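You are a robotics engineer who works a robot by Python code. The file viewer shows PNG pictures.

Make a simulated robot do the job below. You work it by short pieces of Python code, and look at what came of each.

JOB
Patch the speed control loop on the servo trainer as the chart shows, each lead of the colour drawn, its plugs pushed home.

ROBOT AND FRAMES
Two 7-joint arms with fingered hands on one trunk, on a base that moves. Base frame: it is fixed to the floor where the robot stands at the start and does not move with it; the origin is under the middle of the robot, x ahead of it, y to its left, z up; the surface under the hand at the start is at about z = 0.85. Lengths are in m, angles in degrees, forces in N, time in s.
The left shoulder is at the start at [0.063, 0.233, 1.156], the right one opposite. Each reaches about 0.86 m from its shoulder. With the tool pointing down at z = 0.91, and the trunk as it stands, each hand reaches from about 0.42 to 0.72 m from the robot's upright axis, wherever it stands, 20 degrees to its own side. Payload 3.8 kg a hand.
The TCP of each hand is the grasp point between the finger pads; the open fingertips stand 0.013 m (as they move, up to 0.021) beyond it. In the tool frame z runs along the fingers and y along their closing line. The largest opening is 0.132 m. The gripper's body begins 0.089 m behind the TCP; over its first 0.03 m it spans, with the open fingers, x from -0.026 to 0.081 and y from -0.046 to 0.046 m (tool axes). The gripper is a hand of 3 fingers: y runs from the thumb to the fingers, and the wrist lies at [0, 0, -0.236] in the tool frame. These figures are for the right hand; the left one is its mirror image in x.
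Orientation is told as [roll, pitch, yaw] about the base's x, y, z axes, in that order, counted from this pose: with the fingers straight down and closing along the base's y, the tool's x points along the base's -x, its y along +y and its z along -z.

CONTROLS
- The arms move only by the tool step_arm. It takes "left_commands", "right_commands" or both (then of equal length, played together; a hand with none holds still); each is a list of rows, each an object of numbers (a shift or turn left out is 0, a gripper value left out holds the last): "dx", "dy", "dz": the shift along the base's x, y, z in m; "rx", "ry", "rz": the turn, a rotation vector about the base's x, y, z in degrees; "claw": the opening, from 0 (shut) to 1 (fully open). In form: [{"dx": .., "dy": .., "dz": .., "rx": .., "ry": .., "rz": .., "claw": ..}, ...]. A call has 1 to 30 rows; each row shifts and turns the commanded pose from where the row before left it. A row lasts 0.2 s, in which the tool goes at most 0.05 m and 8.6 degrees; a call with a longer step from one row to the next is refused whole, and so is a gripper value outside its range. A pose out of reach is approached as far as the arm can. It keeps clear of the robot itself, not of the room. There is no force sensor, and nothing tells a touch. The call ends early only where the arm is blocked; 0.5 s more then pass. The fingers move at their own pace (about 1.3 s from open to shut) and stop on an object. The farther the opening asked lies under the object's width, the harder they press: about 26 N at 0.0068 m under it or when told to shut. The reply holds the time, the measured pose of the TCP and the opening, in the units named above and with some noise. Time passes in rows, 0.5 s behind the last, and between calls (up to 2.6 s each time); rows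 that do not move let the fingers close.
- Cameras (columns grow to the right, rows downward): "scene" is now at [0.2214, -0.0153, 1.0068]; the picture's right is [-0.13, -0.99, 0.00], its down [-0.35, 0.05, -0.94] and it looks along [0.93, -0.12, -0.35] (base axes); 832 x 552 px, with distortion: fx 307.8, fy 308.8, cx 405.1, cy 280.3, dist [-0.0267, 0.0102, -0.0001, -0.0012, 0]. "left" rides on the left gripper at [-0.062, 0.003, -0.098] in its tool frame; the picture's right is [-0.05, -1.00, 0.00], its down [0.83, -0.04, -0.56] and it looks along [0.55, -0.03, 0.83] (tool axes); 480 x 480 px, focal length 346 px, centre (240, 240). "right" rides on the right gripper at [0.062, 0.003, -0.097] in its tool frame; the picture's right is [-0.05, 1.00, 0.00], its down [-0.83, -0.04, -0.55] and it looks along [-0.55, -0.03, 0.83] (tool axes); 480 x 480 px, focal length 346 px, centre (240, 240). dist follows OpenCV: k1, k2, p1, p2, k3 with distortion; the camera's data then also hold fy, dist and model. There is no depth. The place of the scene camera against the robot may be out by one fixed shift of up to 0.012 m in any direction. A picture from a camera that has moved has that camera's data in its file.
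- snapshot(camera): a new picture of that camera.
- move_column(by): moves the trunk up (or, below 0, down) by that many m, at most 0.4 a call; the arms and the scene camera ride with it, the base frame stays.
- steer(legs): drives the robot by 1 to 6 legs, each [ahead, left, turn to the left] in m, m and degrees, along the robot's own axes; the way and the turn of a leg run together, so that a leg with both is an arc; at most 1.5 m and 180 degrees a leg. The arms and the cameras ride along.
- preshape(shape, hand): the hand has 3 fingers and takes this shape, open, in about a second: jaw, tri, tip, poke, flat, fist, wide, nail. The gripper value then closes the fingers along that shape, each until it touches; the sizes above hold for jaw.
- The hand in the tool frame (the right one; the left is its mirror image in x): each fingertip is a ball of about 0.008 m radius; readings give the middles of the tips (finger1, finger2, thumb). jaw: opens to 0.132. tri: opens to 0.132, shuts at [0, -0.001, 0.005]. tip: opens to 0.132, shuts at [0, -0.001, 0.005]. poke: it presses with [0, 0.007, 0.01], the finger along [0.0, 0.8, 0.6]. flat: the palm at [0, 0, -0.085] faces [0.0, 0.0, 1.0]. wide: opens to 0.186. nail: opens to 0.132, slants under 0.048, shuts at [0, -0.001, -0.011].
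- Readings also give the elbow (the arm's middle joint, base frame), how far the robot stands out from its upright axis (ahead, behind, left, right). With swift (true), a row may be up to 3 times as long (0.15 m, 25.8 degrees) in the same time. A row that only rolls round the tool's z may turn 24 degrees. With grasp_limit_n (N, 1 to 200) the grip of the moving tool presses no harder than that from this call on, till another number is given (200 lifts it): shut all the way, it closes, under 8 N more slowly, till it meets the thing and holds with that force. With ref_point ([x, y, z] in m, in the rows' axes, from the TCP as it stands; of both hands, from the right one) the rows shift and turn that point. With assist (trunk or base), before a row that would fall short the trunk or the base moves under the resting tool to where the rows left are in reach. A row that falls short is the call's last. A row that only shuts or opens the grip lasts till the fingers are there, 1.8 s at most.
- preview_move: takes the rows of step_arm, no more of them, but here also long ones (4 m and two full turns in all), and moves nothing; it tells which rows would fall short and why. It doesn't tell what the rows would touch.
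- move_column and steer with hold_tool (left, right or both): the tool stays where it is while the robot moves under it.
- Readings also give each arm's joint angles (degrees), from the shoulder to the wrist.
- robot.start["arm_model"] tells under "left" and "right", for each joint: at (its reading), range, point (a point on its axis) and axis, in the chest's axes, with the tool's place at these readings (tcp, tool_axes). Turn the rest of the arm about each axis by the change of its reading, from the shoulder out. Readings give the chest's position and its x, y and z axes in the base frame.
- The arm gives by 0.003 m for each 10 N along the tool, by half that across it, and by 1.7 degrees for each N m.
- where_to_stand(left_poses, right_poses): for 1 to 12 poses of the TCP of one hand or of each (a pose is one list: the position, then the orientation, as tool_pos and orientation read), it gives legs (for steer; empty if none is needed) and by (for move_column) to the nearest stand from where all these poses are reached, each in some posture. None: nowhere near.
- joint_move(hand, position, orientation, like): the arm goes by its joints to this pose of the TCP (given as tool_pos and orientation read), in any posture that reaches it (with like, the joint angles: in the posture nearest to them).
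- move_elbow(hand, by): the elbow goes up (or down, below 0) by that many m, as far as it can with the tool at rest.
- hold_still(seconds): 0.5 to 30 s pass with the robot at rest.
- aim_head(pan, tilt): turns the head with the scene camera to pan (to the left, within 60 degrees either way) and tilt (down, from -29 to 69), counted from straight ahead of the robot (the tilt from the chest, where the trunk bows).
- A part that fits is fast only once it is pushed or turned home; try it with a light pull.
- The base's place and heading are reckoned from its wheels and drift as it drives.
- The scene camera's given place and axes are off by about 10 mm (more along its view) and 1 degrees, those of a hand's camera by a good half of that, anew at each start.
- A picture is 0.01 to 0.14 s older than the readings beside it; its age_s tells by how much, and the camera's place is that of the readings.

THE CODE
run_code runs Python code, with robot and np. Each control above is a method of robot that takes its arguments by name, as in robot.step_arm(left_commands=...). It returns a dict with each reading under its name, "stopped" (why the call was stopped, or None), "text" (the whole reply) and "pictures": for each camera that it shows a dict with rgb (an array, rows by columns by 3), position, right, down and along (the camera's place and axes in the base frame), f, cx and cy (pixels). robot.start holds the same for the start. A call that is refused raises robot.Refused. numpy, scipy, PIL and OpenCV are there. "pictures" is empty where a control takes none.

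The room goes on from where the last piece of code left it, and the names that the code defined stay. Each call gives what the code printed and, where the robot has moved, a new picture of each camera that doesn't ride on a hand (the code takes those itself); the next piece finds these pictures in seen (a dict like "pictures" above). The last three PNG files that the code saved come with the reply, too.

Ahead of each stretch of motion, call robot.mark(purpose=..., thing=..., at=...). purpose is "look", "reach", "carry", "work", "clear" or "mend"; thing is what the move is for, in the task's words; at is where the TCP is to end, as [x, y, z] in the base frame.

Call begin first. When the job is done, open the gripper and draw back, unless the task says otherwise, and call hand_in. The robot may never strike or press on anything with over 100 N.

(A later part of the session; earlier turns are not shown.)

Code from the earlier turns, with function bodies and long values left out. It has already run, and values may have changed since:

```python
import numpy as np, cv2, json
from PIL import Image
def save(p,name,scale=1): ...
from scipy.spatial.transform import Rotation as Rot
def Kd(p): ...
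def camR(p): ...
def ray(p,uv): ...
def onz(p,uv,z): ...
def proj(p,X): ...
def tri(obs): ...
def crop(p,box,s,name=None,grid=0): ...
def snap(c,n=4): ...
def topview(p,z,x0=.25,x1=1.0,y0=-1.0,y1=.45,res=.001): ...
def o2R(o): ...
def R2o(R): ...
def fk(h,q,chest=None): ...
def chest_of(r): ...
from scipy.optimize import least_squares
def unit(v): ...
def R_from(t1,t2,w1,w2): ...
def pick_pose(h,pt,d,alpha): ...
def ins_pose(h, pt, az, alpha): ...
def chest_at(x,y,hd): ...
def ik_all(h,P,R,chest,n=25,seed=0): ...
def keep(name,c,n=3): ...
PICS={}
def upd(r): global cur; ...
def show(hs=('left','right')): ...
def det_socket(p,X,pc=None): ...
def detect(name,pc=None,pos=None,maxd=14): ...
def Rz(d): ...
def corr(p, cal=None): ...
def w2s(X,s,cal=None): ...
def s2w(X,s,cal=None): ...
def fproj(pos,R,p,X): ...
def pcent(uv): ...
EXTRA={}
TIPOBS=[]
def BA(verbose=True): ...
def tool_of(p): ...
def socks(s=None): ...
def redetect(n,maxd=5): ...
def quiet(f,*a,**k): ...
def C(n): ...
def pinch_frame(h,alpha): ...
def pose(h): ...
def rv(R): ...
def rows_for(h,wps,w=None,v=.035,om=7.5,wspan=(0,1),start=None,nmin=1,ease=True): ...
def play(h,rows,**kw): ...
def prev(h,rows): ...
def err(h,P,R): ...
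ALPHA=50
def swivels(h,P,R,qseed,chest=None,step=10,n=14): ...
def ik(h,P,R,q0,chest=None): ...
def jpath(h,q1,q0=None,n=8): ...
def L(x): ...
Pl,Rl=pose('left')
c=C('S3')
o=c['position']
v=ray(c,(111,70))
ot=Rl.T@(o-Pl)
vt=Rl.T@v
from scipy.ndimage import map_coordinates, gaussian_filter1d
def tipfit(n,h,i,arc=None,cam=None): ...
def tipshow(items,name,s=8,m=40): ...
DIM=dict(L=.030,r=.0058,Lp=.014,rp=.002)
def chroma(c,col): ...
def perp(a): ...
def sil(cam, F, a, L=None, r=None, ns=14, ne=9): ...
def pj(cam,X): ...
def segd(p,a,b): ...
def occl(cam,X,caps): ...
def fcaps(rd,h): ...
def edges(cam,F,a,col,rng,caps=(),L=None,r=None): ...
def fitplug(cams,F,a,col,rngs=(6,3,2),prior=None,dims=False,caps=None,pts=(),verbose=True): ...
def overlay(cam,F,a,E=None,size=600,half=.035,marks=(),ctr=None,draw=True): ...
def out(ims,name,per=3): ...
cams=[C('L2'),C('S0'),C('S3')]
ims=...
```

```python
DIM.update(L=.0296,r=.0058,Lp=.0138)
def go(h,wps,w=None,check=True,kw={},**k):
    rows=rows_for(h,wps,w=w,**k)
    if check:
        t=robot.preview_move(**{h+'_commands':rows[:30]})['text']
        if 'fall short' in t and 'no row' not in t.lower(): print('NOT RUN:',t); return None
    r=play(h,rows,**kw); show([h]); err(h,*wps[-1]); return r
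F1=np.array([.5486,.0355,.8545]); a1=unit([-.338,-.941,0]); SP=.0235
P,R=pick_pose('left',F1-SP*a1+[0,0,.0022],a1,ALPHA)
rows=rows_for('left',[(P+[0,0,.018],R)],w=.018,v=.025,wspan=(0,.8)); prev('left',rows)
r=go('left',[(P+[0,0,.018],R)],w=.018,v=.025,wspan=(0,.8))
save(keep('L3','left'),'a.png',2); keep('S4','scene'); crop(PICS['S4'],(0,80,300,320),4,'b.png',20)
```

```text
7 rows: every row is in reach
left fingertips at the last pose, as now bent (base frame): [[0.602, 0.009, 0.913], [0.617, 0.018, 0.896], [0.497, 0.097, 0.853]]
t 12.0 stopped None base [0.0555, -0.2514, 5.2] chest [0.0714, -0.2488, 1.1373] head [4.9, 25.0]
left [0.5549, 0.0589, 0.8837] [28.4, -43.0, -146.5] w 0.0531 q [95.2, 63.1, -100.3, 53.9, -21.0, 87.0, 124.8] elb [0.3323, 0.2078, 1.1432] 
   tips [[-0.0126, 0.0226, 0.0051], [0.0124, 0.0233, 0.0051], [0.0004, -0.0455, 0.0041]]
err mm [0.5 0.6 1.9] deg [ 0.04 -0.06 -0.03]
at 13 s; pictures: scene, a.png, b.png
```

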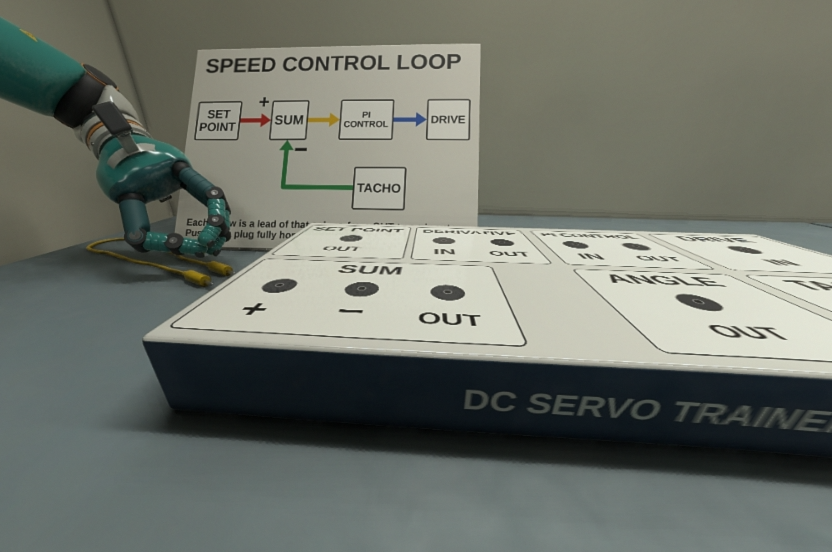

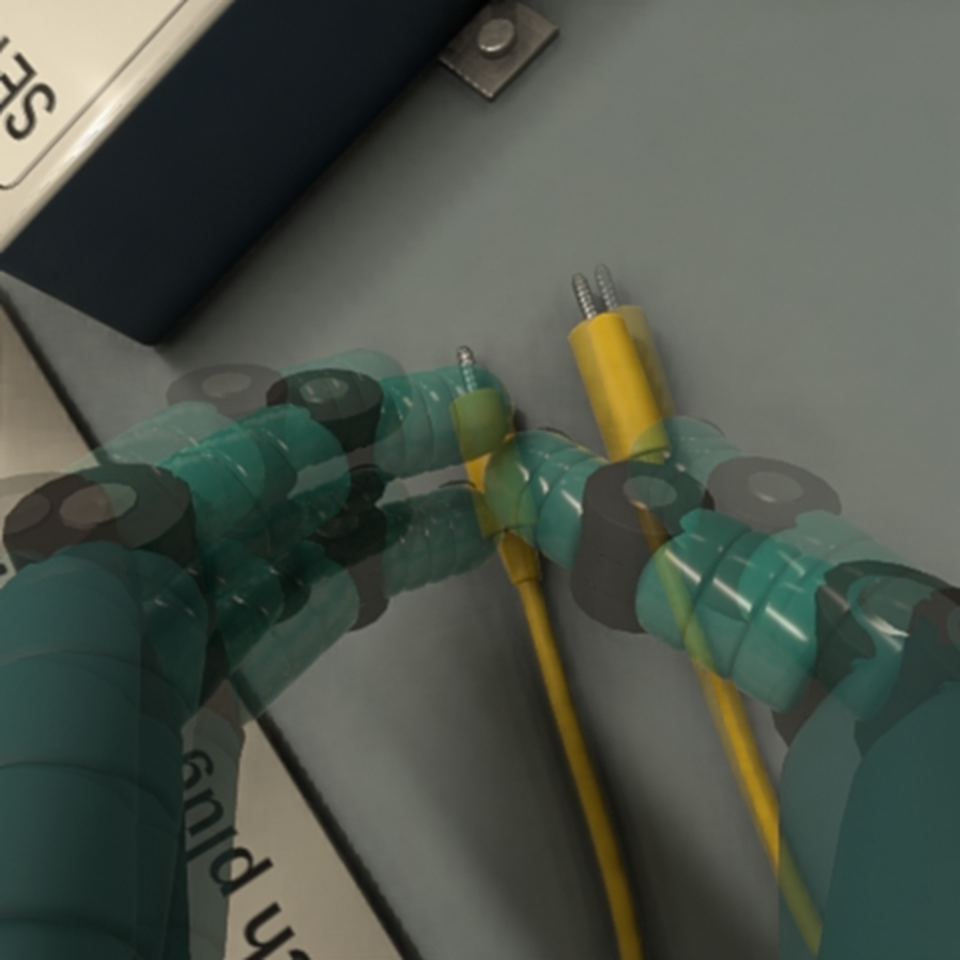

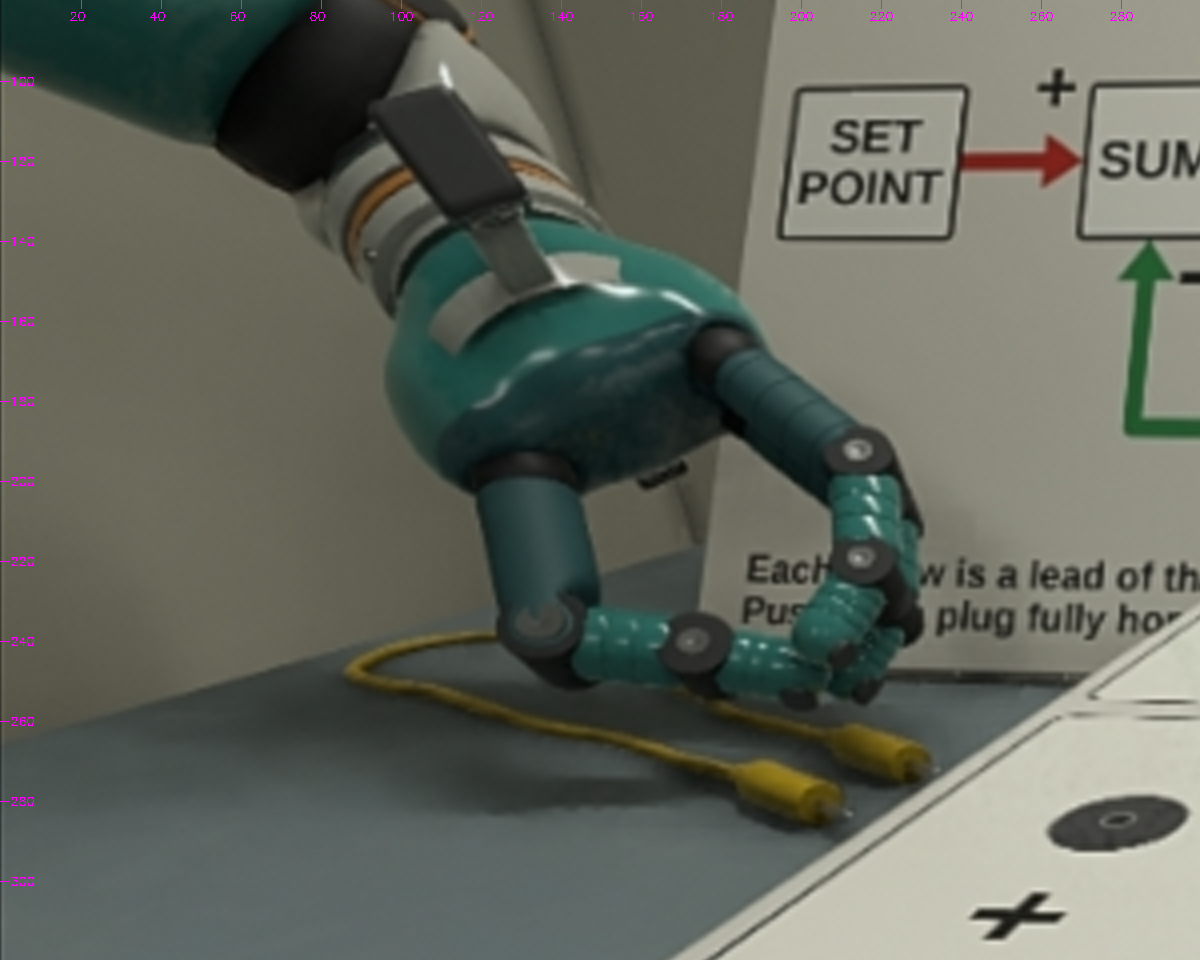

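```python
r=upd(robot.hold_still(seconds=.5)); show(['left'])
del PICS['L3']
save(keep('L3','left'),'a.png',2); keep('S4','scene')
c=C('S4'); Pl,Rl=pose('left')
im=crop(PICS['S4'],(90,150,260,300),7,None,10)
for t in cur['left_fingertips']:
    q=pj(c,Pl+Rl@np.array(t))[0]; cv2.circle(im,(int((q[0]-90+.5)*7),int((q[1]-150+.5)*7)),3,(255,0,255),-1)
Image.fromarray(im).save('b.png')
def ontool(c,uv,x,P,R):
    ot=R.T@(c['position']-P); vt=R.T@ray(c,uv); return ot+vt*(x-ot[0])/vt[0]
for nm,uv,x in [('th k1',(135,235),-.014),('th k2',(173,240),-.011),('f k1',(214,192),-.023),('f k2',(215,219),-.021)]: print(nm,ontool(c,uv,x,Pl,Rl))
```

```text
t 13.2 stopped None base [0.0555, -0.2514, 5.2] chest [0.0716, -0.2487, 1.1372] head [4.9, 25.0]
left [0.555, 0.058, 0.8815] [28.4, -43.0, -146.6] w 0.0186 q [95.1, 63.2, -100.3, 54.2, -21.0, 86.5, 124.7] elb [0.3311, 0.21, 1.142] 
   tips [[-0.0119, 0.0153, 0.0053], [0.0124, 0.0151, 0.005], [-0.0006, -0.0164, 0.003]]
th k1 [-0.014  -0.0485 -0.0396]
th k2 [-0.011  -0.0245 -0.0174]
f k1 [-0.023   0.0378 -0.0383]
f k2 [-0.021   0.0203 -0.0102]
at 13 s; pictures: scene, a.png, b.png
```

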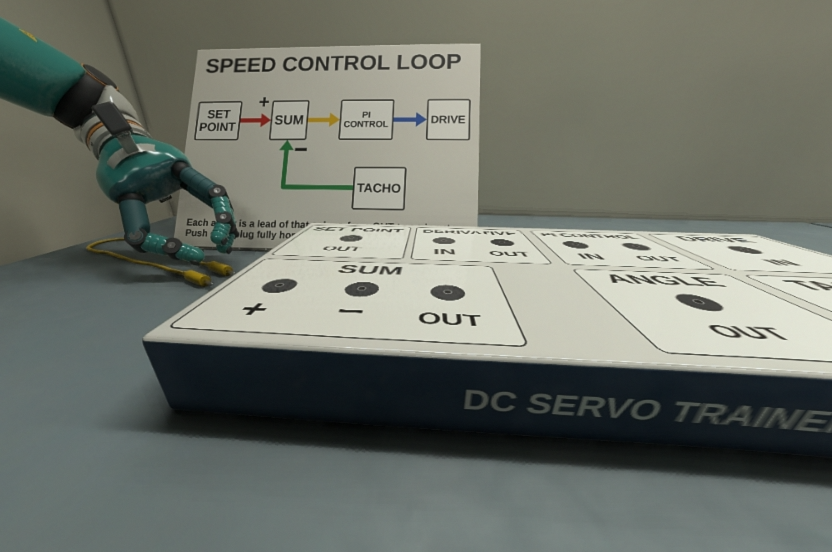

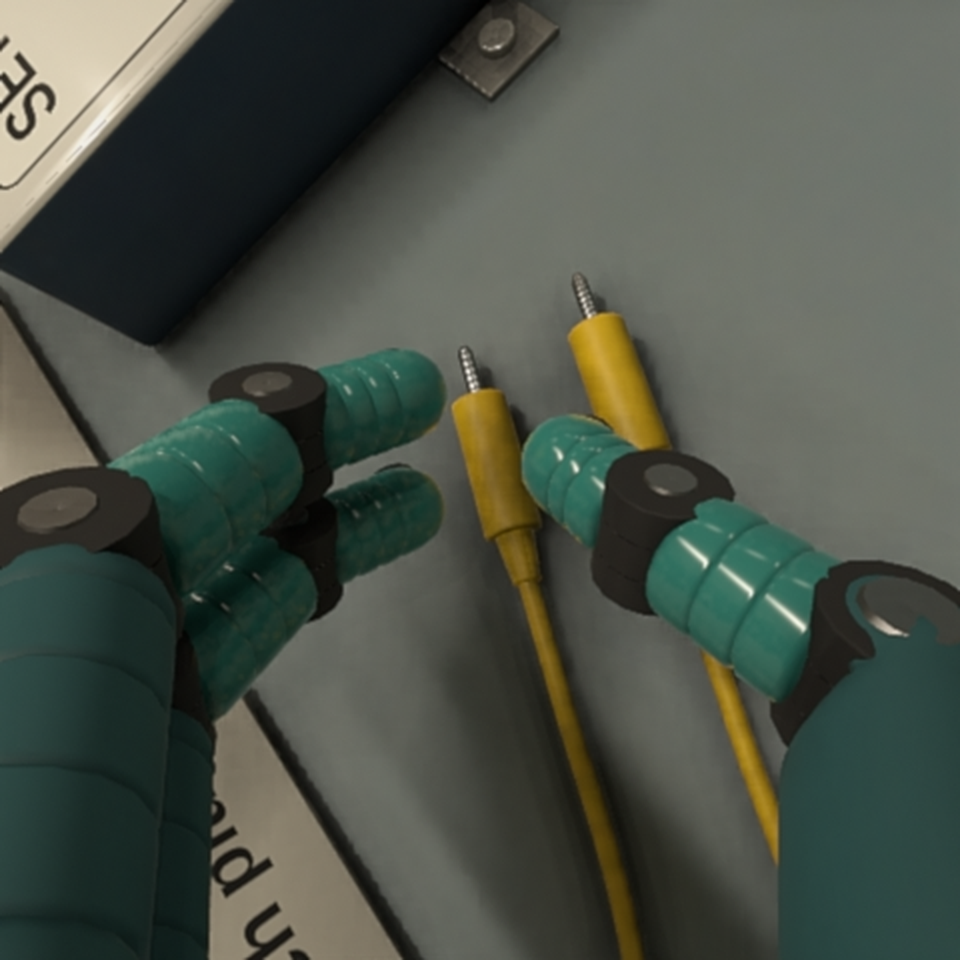

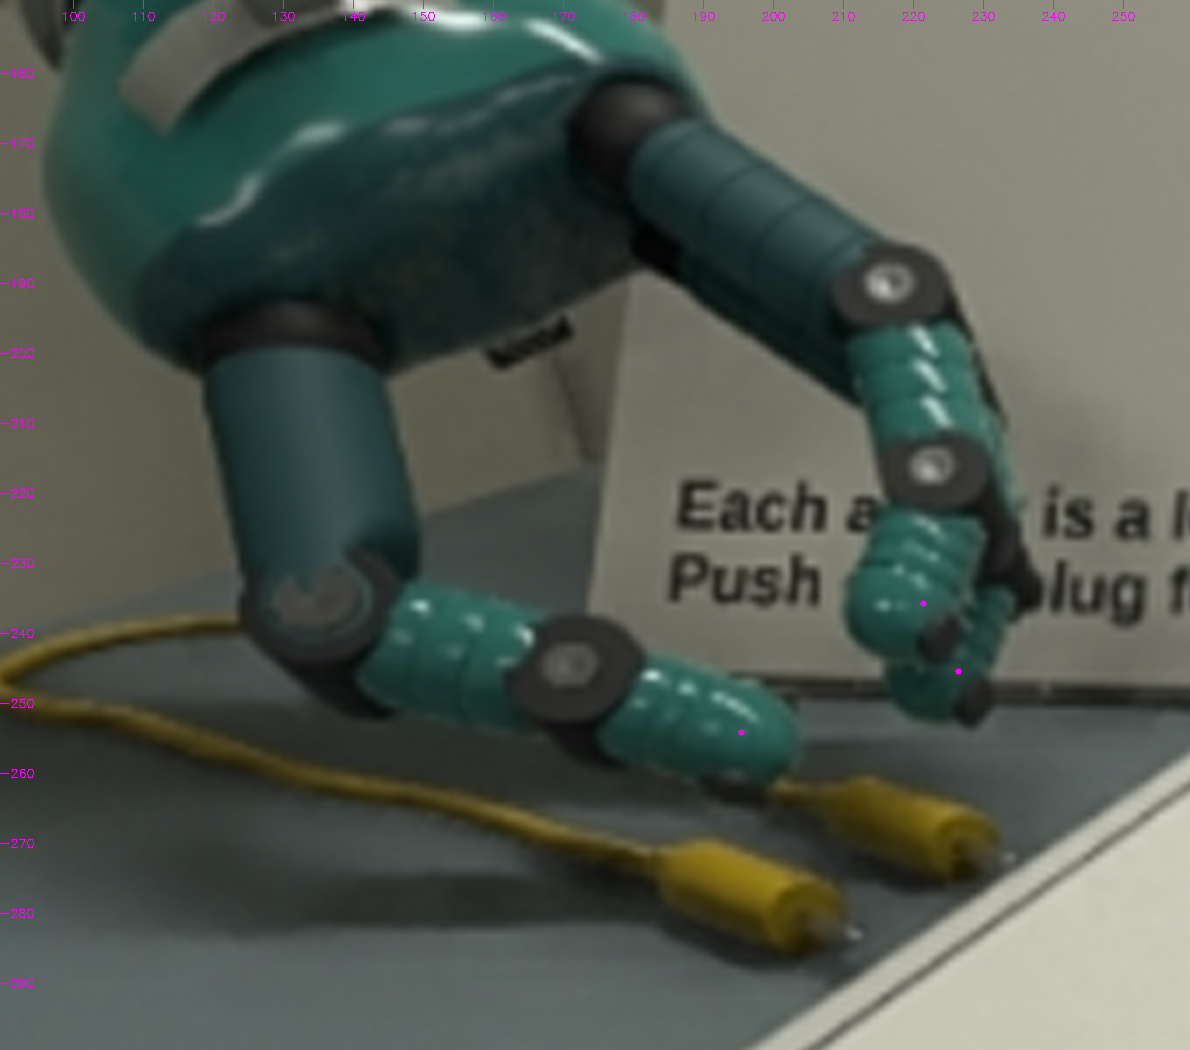

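```python
r=upd(robot.hold_still(seconds=.5)); show(['left'])
keep('L3','left'); keep('S4','scene'); quiet(redetect,'S4')
cams=[C('L3'),C('S4')]; ims=[]; Y=[]
for uvF,uvB in [((239.5,199),(256,265)),((299,162),(322,228))]:
    F=onz(cams[0],uvF,.8545); a=F-onz(cams[0],uvB,.8545); print(F,np.linalg.norm(a))
    cp=fcaps(cur,'left')
    F,a,E=fitplug(cams,F,a,'yellow',caps=[cp,cp],prior=lambda F,a:np.array([a[2]/.01])); ims+=[overlay(c,F,a,e,600) for c,e in zip(cams,E)]; Y.append((F,a))
out(ims,'a.png',2)
Pl,Rl=pose('left'); cl=C('L3')
im=crop(PICS['L3'],(100,140,400,340),4,None,20)
for t in cur['left_fingertips']:
    X=Pl+Rl@np.array(t); v=unit(X-cl['position']); u,w=perp(v)
    for an in np.linspace(0,6.28,40):
        q=pj(cl,X+.008*(np.cos(an)*u+np.sin(an)*w))[0]; cv2.circle(im,(int((q[0]-100+.5)*4),int((q[1]-140+.5)*4)),1,(255,0,255),-1)
Image.fromarray(im).save('b.png')
```

```text
t 13.7 stopped None base [0.0555, -0.2514, 5.2] chest [0.0716, -0.2487, 1.1372] head [4.9, 25.0]
left [0.555, 0.058, 0.8816] [28.4, -43.0, -146.6] w 0.0175 q [95.1, 63.2, -100.3, 54.2, -21.0, 86.6, 124.7] elb [0.3311, 0.21, 1.142] 
   tips [[-0.0124, 0.017, 0.0053], [0.0119, 0.0172, 0.0056], [-0.0002, -0.018, 0.0043]]
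[0.5478 0.0358 0.8545] 0.02981782895514146
F [0.5484 0.0361 0.8545] a [-0.3506 -0.9365 -0.0061] dims [0.0296 0.0058] n [28, 38] rms 0.39 sd mm [0.1  0.15 0.23] deg [0.4 0.6]
[0.5189 0.0398 0.8545] 0.030103077627844643
F [0.5201 0.0403 0.8549] a [-0.3327 -0.943  -0.0004] dims [0.0296 0.0058] n [27, 38] rms 0.39 sd mm [0.09 0.14 0.21] deg [0.3 0.5]
at 14 s; pictures: scene, a.png, b.png
```

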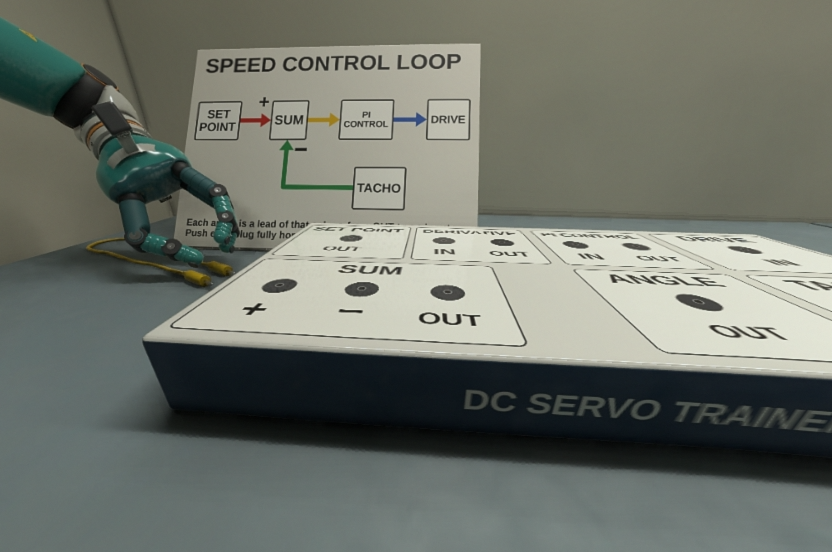

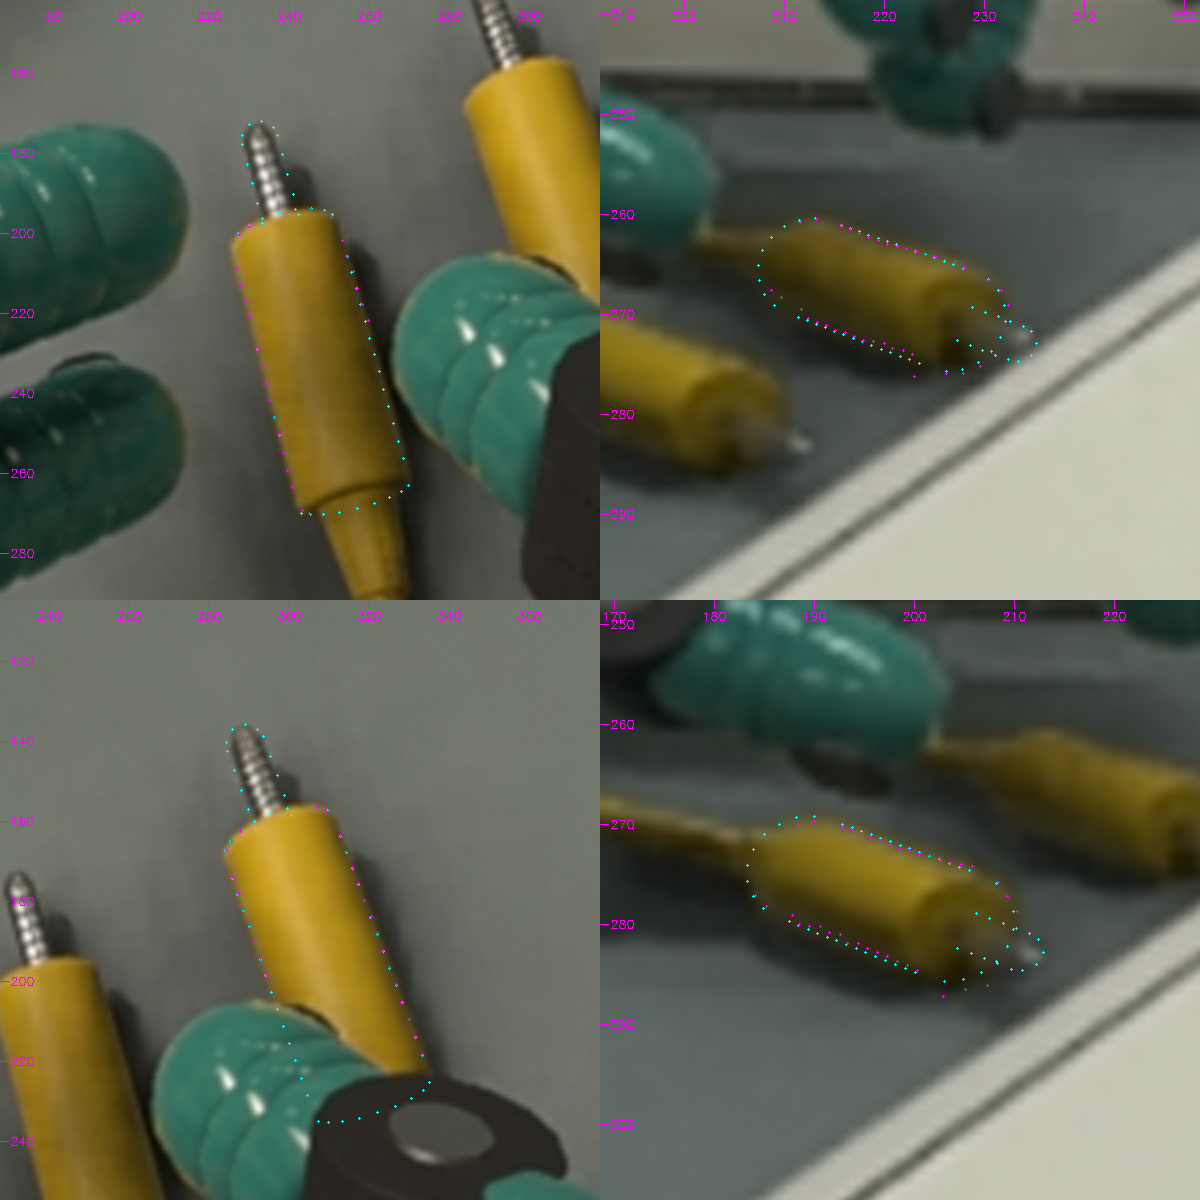

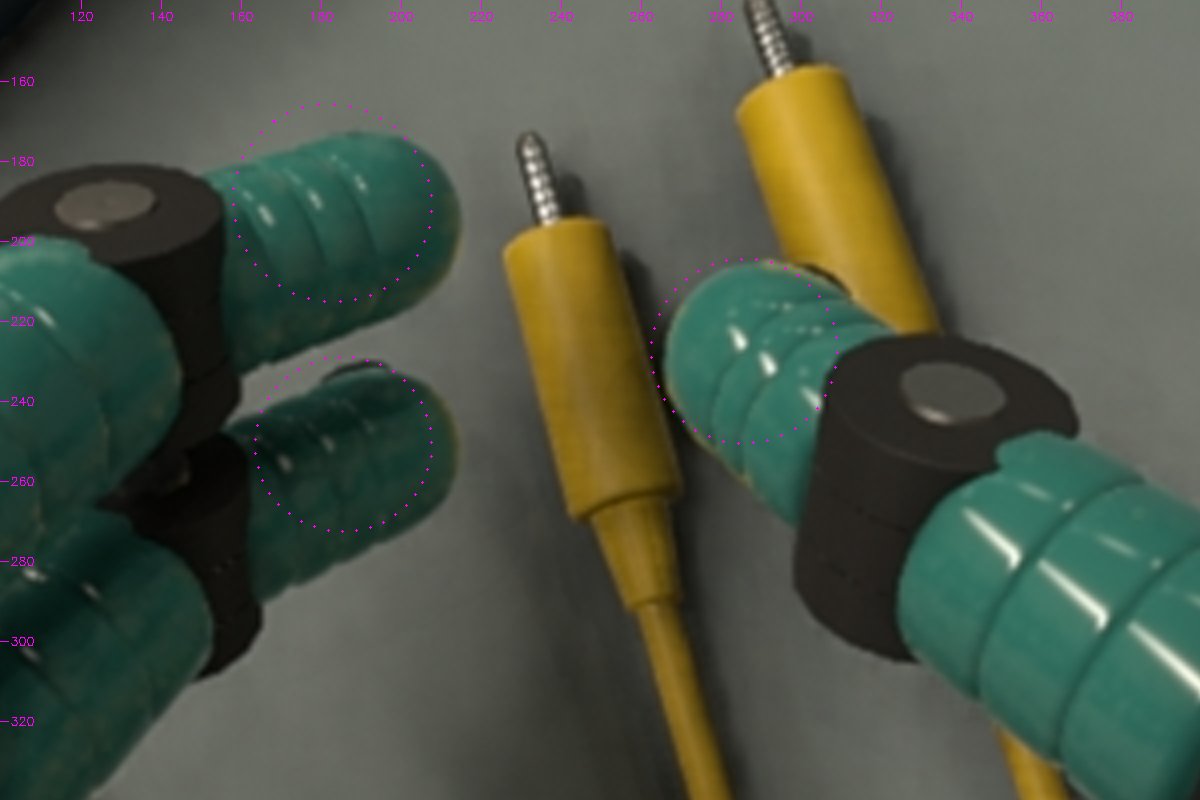

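```python
TIPOBS[:]=[('L3',0,np.array([189.5,194.])),('L3',1,np.array([191.5,252.])),('L3',2,np.array([290.5,229.]))]
EXTRA['y1F']=[('L2',np.array([287.4,267.6])),('L3',np.array([239.6,199.3])),('S0',np.array([325.4,301.1])),('S4',pj(C('S4'),Y[0][0])[0])]
print(EXTRA)
BA()
cams=[C('L3'),C('S4')]; cp=fcaps(cur,'left')
Y=[fitplug(cams,F,a,'yellow',caps=[cp,cp],prior=lambda F,a:np.array([a[2]/.01]))[:2] for F,a in Y]
c=C('S4'); print([pj(c,Pl+Rl@np.array(t))[0] for t in cur['left_fingertips']])
im=crop(PICS['S4'],(170,215,250,295),12,None,10)
for t in cur['left_fingertips']:
    X=Pl+Rl@np.array(t); v=unit(X-c['position']); u,w=perp(v)
    for an in np.linspace(0,6.28,40):
        q=pj(c,X+.008*(np.cos(an)*u+np.sin(an)*w))[0]; cv2.circle(im,(int((q[0]-170+.5)*12),int((q[1]-215+.5)*12)),1,(255,0,255),-1)
Image.fromarray(im).save('b.png')
```

```text
{'y1F': [('L2', array([287.4, 267.6])), ('L3', array([239.6, 199.3])), ('S0', array([325.4, 301.1])), ('S4', array([226.989 , 270.5597]))]}
scene [ -2.6864   7.8813  -0.3628  10.7404 -12.0411  -8.6837   9.0238  -0.9054  -3.8299] +- [1.  4.5 1.9 0.9 3.1 1.3 1.4 1.4 4.6]
left [-1.508  -1.0196 -0.924   1.0963  5.1493 13.8386] +- [0.6 0.6 1.5 2.4 2.7 2.9]
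right [ 1.5849  1.1301 -3.9736 -2.1133  4.9206  2.9612] +- [2.4 2.6 2.6 5.3 5.  3.7]
stands {0: array([0., 0., 0.]), 1: array([ 2.3, -2.6,  0.2])} z 0.9002874004914733 [0.0011 0.001  0.0016]
{'S0': 0.12, 'S1': 0.13, 'R0': 0.04, 'S2': 0.09, 'L1': 0.12, 'L2': 0.12, 'S3': 0.06, 'S4': 0.07, 'y1F:L2': 0.59, 'y1F:L3': 0.21, 'y1F:S0': 0.08, 'y1F:S4': 0.16, 'tip0:L3': 1.01, 'tip1:L3': 0.16, 'tip2:L3': 0.1}
y1F [0.5467 0.0377 0.8568] [0.001  0.001  0.0016]
F [0.5494 0.0351 0.8563] a [-0.3467 -0.9379 -0.0113] dims [0.0296 0.0058] n [33, 38] rms 0.56 sd mm [0.11 0.14 0.24] deg [0.5 0.7]
F [0.521  0.0394 0.8568] a [-0.3354 -0.9421  0.0009] dims [0.0296 0.0058] n [27, 38] rms 0.33 sd mm [0.09 0.14 0.2 ] deg [0.3 0.5]
[array([222.4388, 236.5615]), array([227.9448, 246.4367]), array([194.354, 257.899])]
at 14 s; pictures: b.png
```

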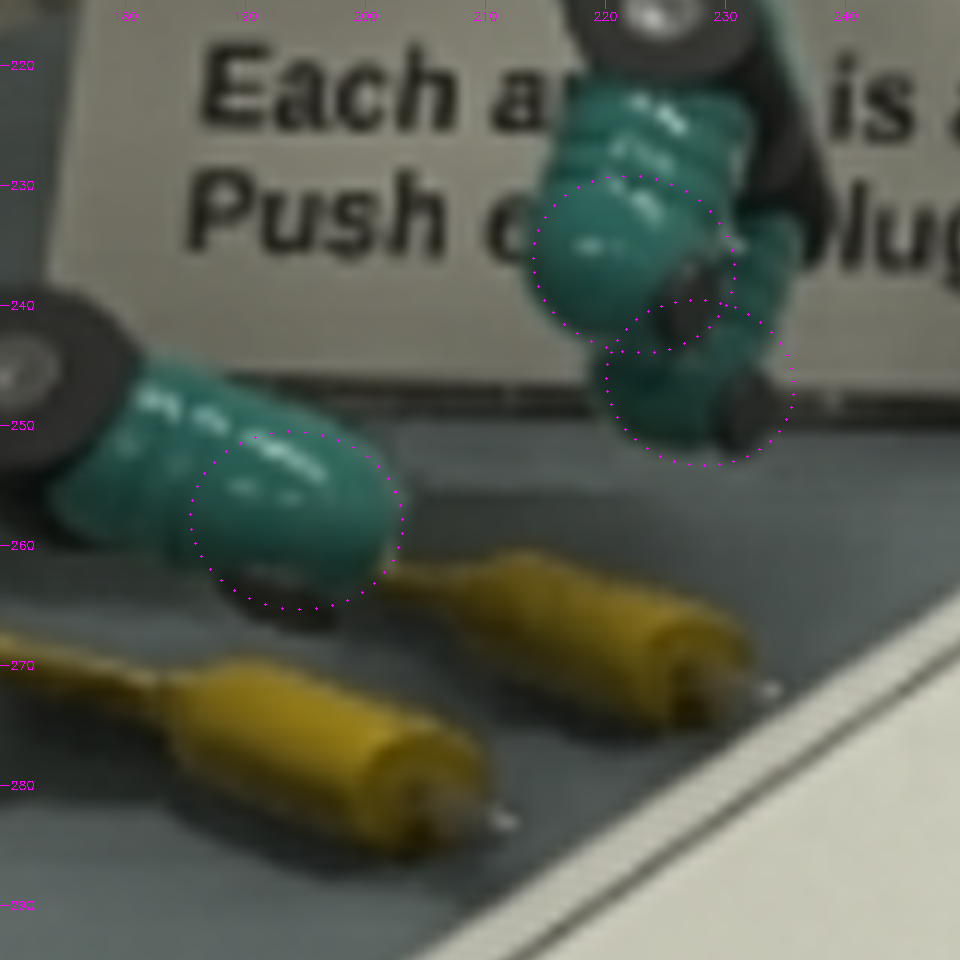

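```python
def pick_pose(h,pt,d,alpha,roll=3):
    pc,c,a,dn=pinch_frame(h,alpha); d=unit([d[0],d[1],0])
    R=R_from(a,dn,d,[0,0,-1]); best=None
    for sg in(1,-1):
        R2=Rot.from_rotvec(d*np.radians(roll)*sg).as_matrix()@R
        if best is None or (R2@c)[2]<(best@c)[2]: best=R2
    return np.array(pt)-best@pc,best
def tips(h):
    P,R=pose(h); return np.array([P+R@np.array(t) for t in cur[h+'_fingertips']])
F2,a2=Y[1]; a2=unit([a2[0],a2[1],0])
P,R=pick_pose('left',F2-SP*a2+[0,0,.0035],a2,ALPHA); print(P)
robot.mark(purpose="reach",thing="yellow lead's first plug",at=L(P))
Pl,Rl=pose('left')
r=go('left',[(P+[0,0,.018],R),(P+[0,0,.002],R)],w=.0145,v=.008,wspan=(0,.2))
print(tips('left'))
keep('L4','left'); keep('S5','scene')
def handview(nl,ns,F,a,name='a.png',h='left',half=.04):
    ims=[]
    for n in (nl,ns):
        c=C(n); ims.append(overlay(c,F,a,None,750,half,marks=list(tips(h))))
    out(ims,name)
handview('L4','S5',F2,a2)
```

```text
[0.5271 0.0621 0.8675]
t 15.3 stopped None base [0.0555, -0.2514, 5.2] chest [0.0716, -0.2487, 1.1372] head [4.9, 25.0]
left [0.5262, 0.0621, 0.8697] [25.3, -44.6, -144.4] w 0.0146 q [94.2, 66.8, -101.2, 61.1, -22.0, 84.2, 126.4] elb [0.3195, 0.2255, 1.1478] 
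   tips [[-0.0121, 0.015, 0.0052], [0.0121, 0.0149, 0.0052], [-0.0005, -0.0168, 0.0047]]
err mm [-0.9 -0.   0.2] deg [-0.04 -0.29 -0.24]
[[0.5294 0.0449 0.8794]
 [0.5433 0.055  0.8624]
 [0.5117 0.0679 0.8619]]
at 16 s; pictures: scene, a.png
```

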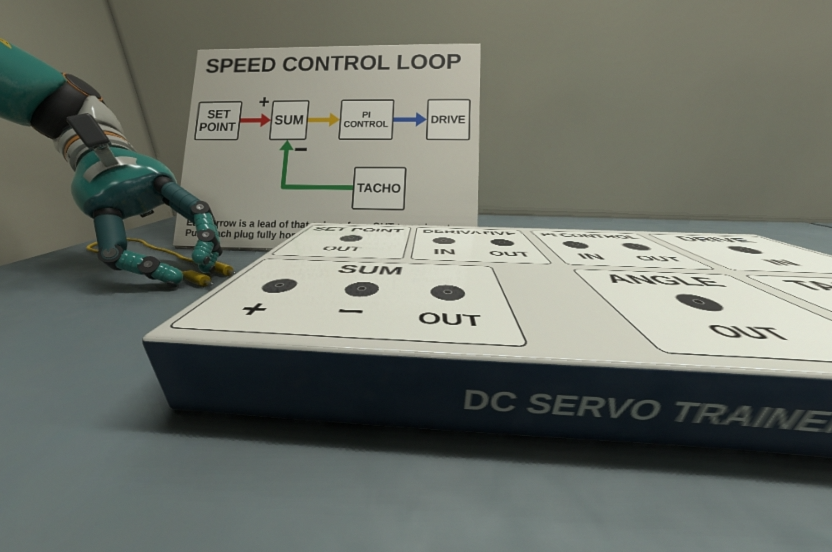

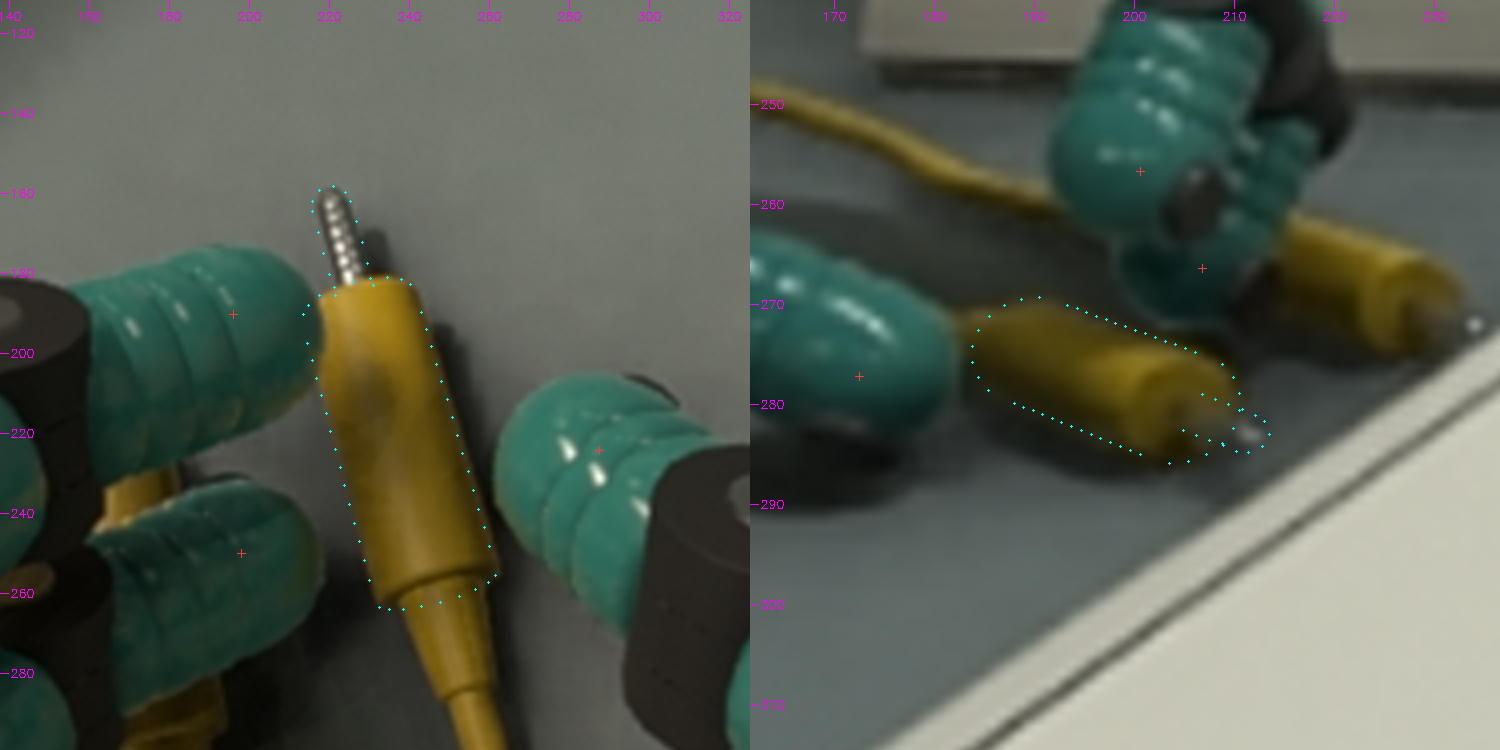

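```python
def step(h,d=(0,0,0),r=(0,0,0),n=1,w=None,**kw):
    row=dict(dx=d[0]/n,dy=d[1]/n,dz=d[2]/n,rx=r[0]/n,ry=r[1]/n,rz=r[2]/n); row={k:float(v) for k,v in row.items()}
    if w is not None: row['claw']=w/.132
    p0,r0=pose(h); res=play(h,[dict(row) for i in range(n)],**kw); show([h]); p1,r1=pose(h); print('moved',((p1-p0)*1e3).round(1),rv(r1@r0.T).round(2)); return res
r=step('left',(.0007,0,-.003),n=2); print(tips('left'))
keep('L4','left'); keep('S5','scene'); handview('L4','S5',F2,a2)
```

```text
t 16.1 stopped None base [0.0555, -0.2514, 5.2] chest [0.0704, -0.2488, 1.1384] head [4.9, 25.0]
left [0.5274, 0.0627, 0.8685] [25.3, -44.6, -144.4] w 0.0145 q [94.0, 66.4, -101.2, 60.4, -22.0, 84.4, 126.1] elb [0.3192, 0.2248, 1.1455] 
   tips [[-0.0121, 0.015, 0.0052], [0.0121, 0.0149, 0.0052], [-0.0005, -0.0168, 0.0047]]
moved [ 1.2  0.6 -1.2] [0. 0. 0.]
[[0.5306 0.0455 0.8782]
 [0.5445 0.0556 0.8612]
 [0.5129 0.0685 0.8607]]
at 16 s; pictures: scene, a.png
```

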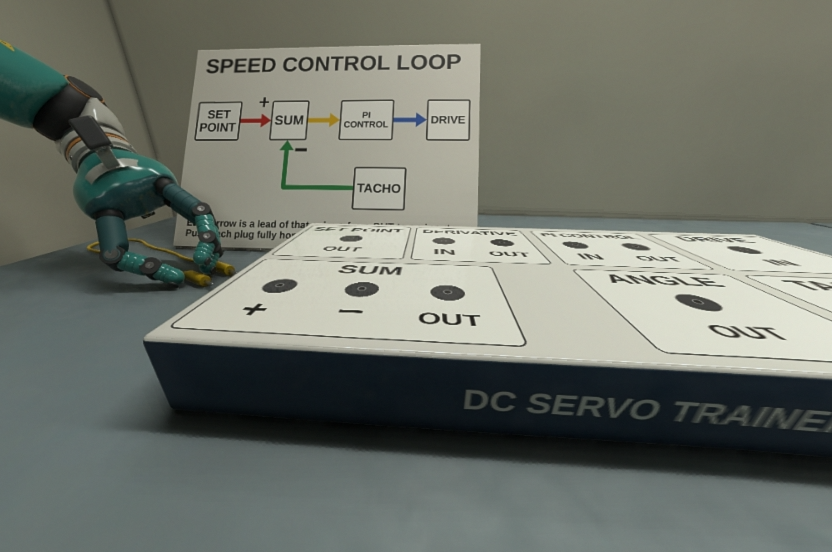

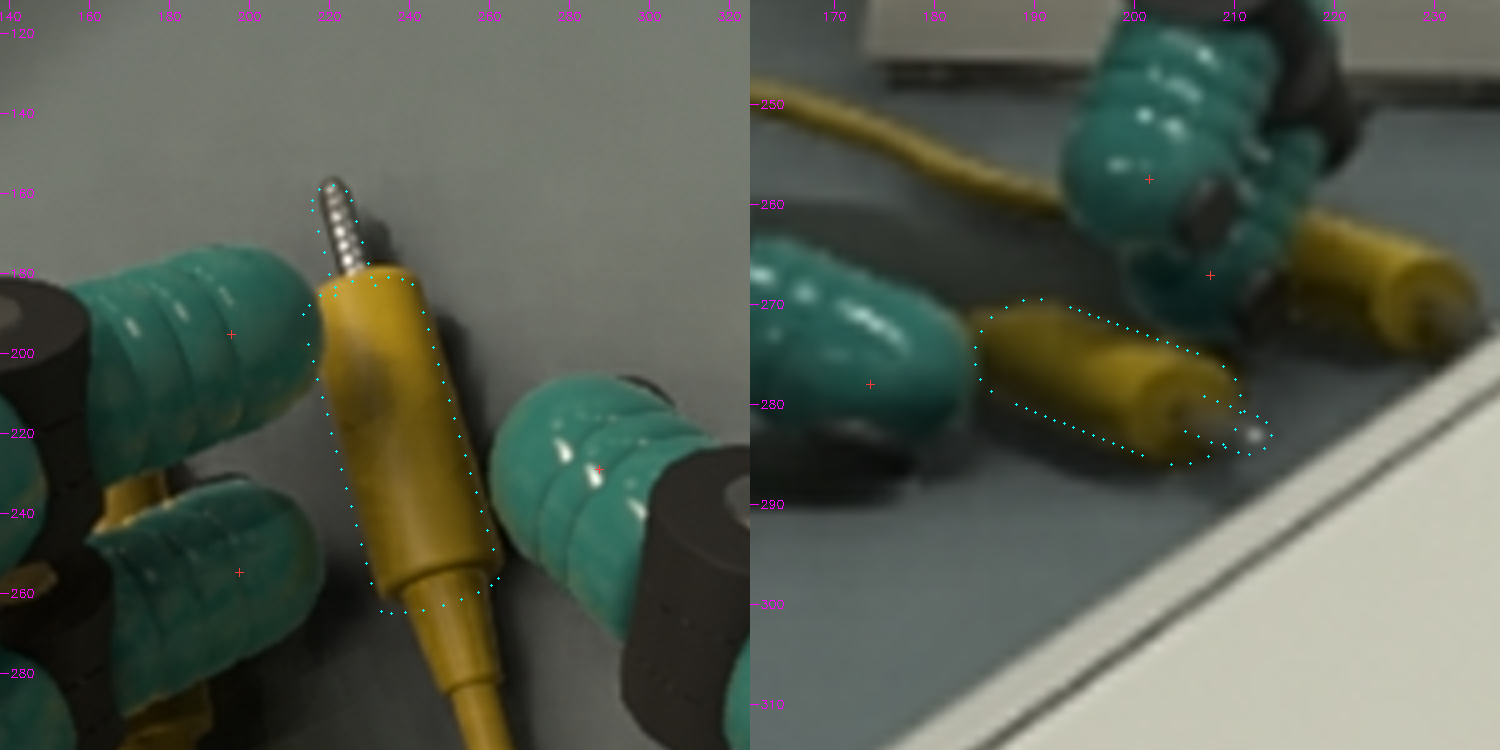

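```python
r=step('left',w=0); print(tips('left'))
keep('L4','left'); keep('S5','scene'); handview('L4','S5',F2,a2)
```

```text
t 17.3 stopped None base [0.0555, -0.2514, 5.2] chest [0.0707, -0.2488, 1.1383] head [4.9, 25.0]
left [0.5281, 0.0624, 0.8678] [25.5, -44.5, -144.5] w 0.0021 q [94.0, 66.4, -101.1, 60.5, -21.9, 84.2, 126.0] elb [0.3178, 0.2223, 1.1429] 
   tips [[-0.0124, 0.001, 0.0016], [0.0125, 0.0101, 0.0051], [-0.0006, -0.0044, 0.0011]]
moved [ 0.7 -0.3 -0.7] [-0.06 -0.16  0.04]
[[0.5212 0.0556 0.8758]
 [0.5418 0.0583 0.8589]
 [0.5241 0.0638 0.8662]]
at 18 s; pictures: scene, a.png
```

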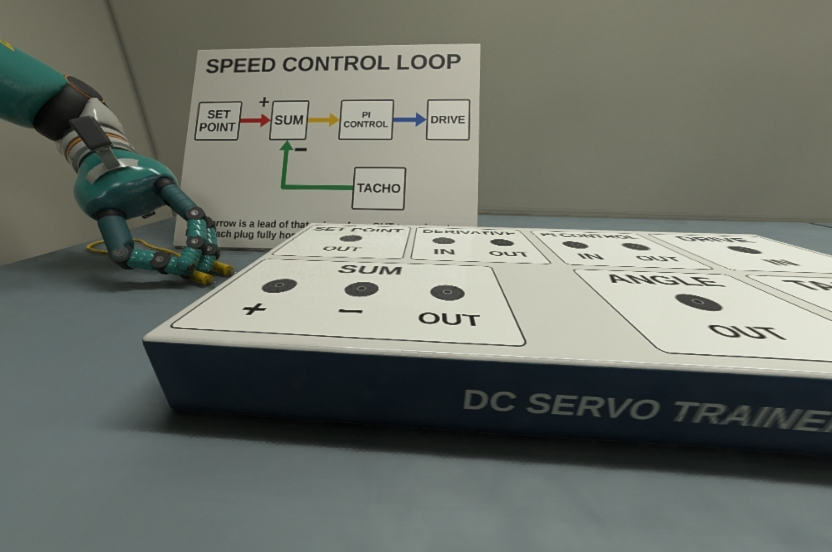

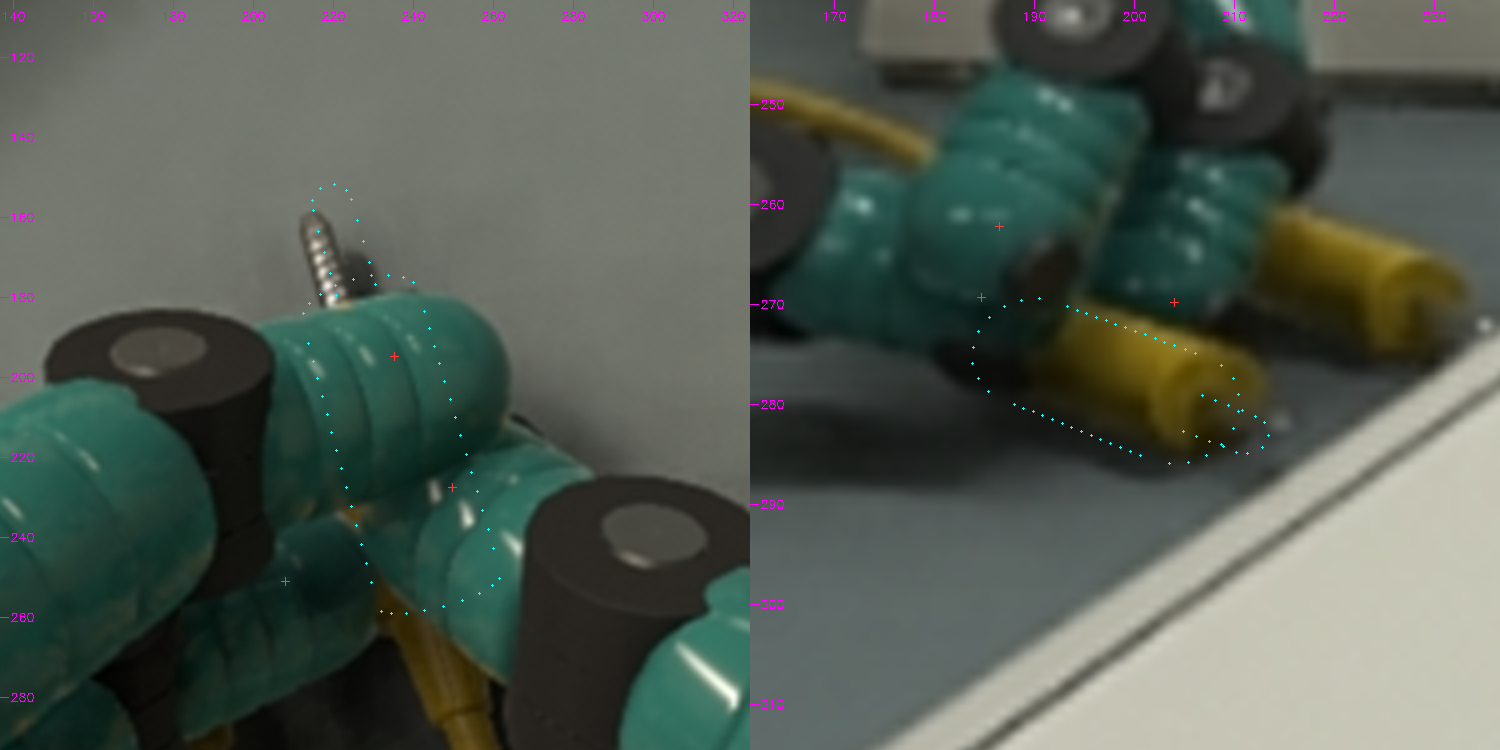

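```python
robot.mark(purpose="carry",thing="yellow lead's first plug",at=[0.528,0.062,0.883])
r=step('left',(0,0,.017),n=3); print(tips('left'))
keep('L4','left'); keep('S5','scene'); handview('L4','S5',F2,a2)
o=[]
for n,uv in [('S3',(111,69.5)),('S4',(165,197))]:
    c=C(n); rd=PICS[n]['rd']; Pt,Rt=np.array(rd['left_tool_pos']),o2R(rd['left_orientation']); o.append((Rt.T@(c['position']-Pt),Rt.T@ray(c,uv)))
A=sum(np.eye(3)-np.outer(v,v) for p,v in o); b=sum((np.eye(3)-np.outer(v,v))@p for p,v in o); X=np.linalg.solve(A,b); print('dark part',X,[np.linalg.norm(np.cross(X-p,v)) for p,v in o])
```

```text
t 18.6 stopped None base [0.0555, -0.2514, 5.2] chest [0.0713, -0.2485, 1.1382] head [4.9, 25.0]
left [0.5281, 0.0617, 0.8833] [25.1, -44.6, -144.2] w 0.0001 q [97.1, 67.7, -103.7, 62.3, -20.6, 84.4, 126.8] elb [0.3179, 0.2252, 1.16] 
   tips [[-0.0109, 0.0017, 0.0027], [0.0123, 0.0042, 0.0031], [0.0002, -0.003, 0.0021]]
moved [ 0.  -0.7 15.5] [0.17 0.25 0.02]
[[0.5224 0.0543 0.8897]
 [0.5376 0.0623 0.8739]
 [0.5253 0.062  0.8809]]
dark part [ 0.037   0.0001 -0.1063] [np.float64(0.00023502133785253506), np.float64(0.00023502133785254235)]
at 19 s; pictures: scene, a.png
```

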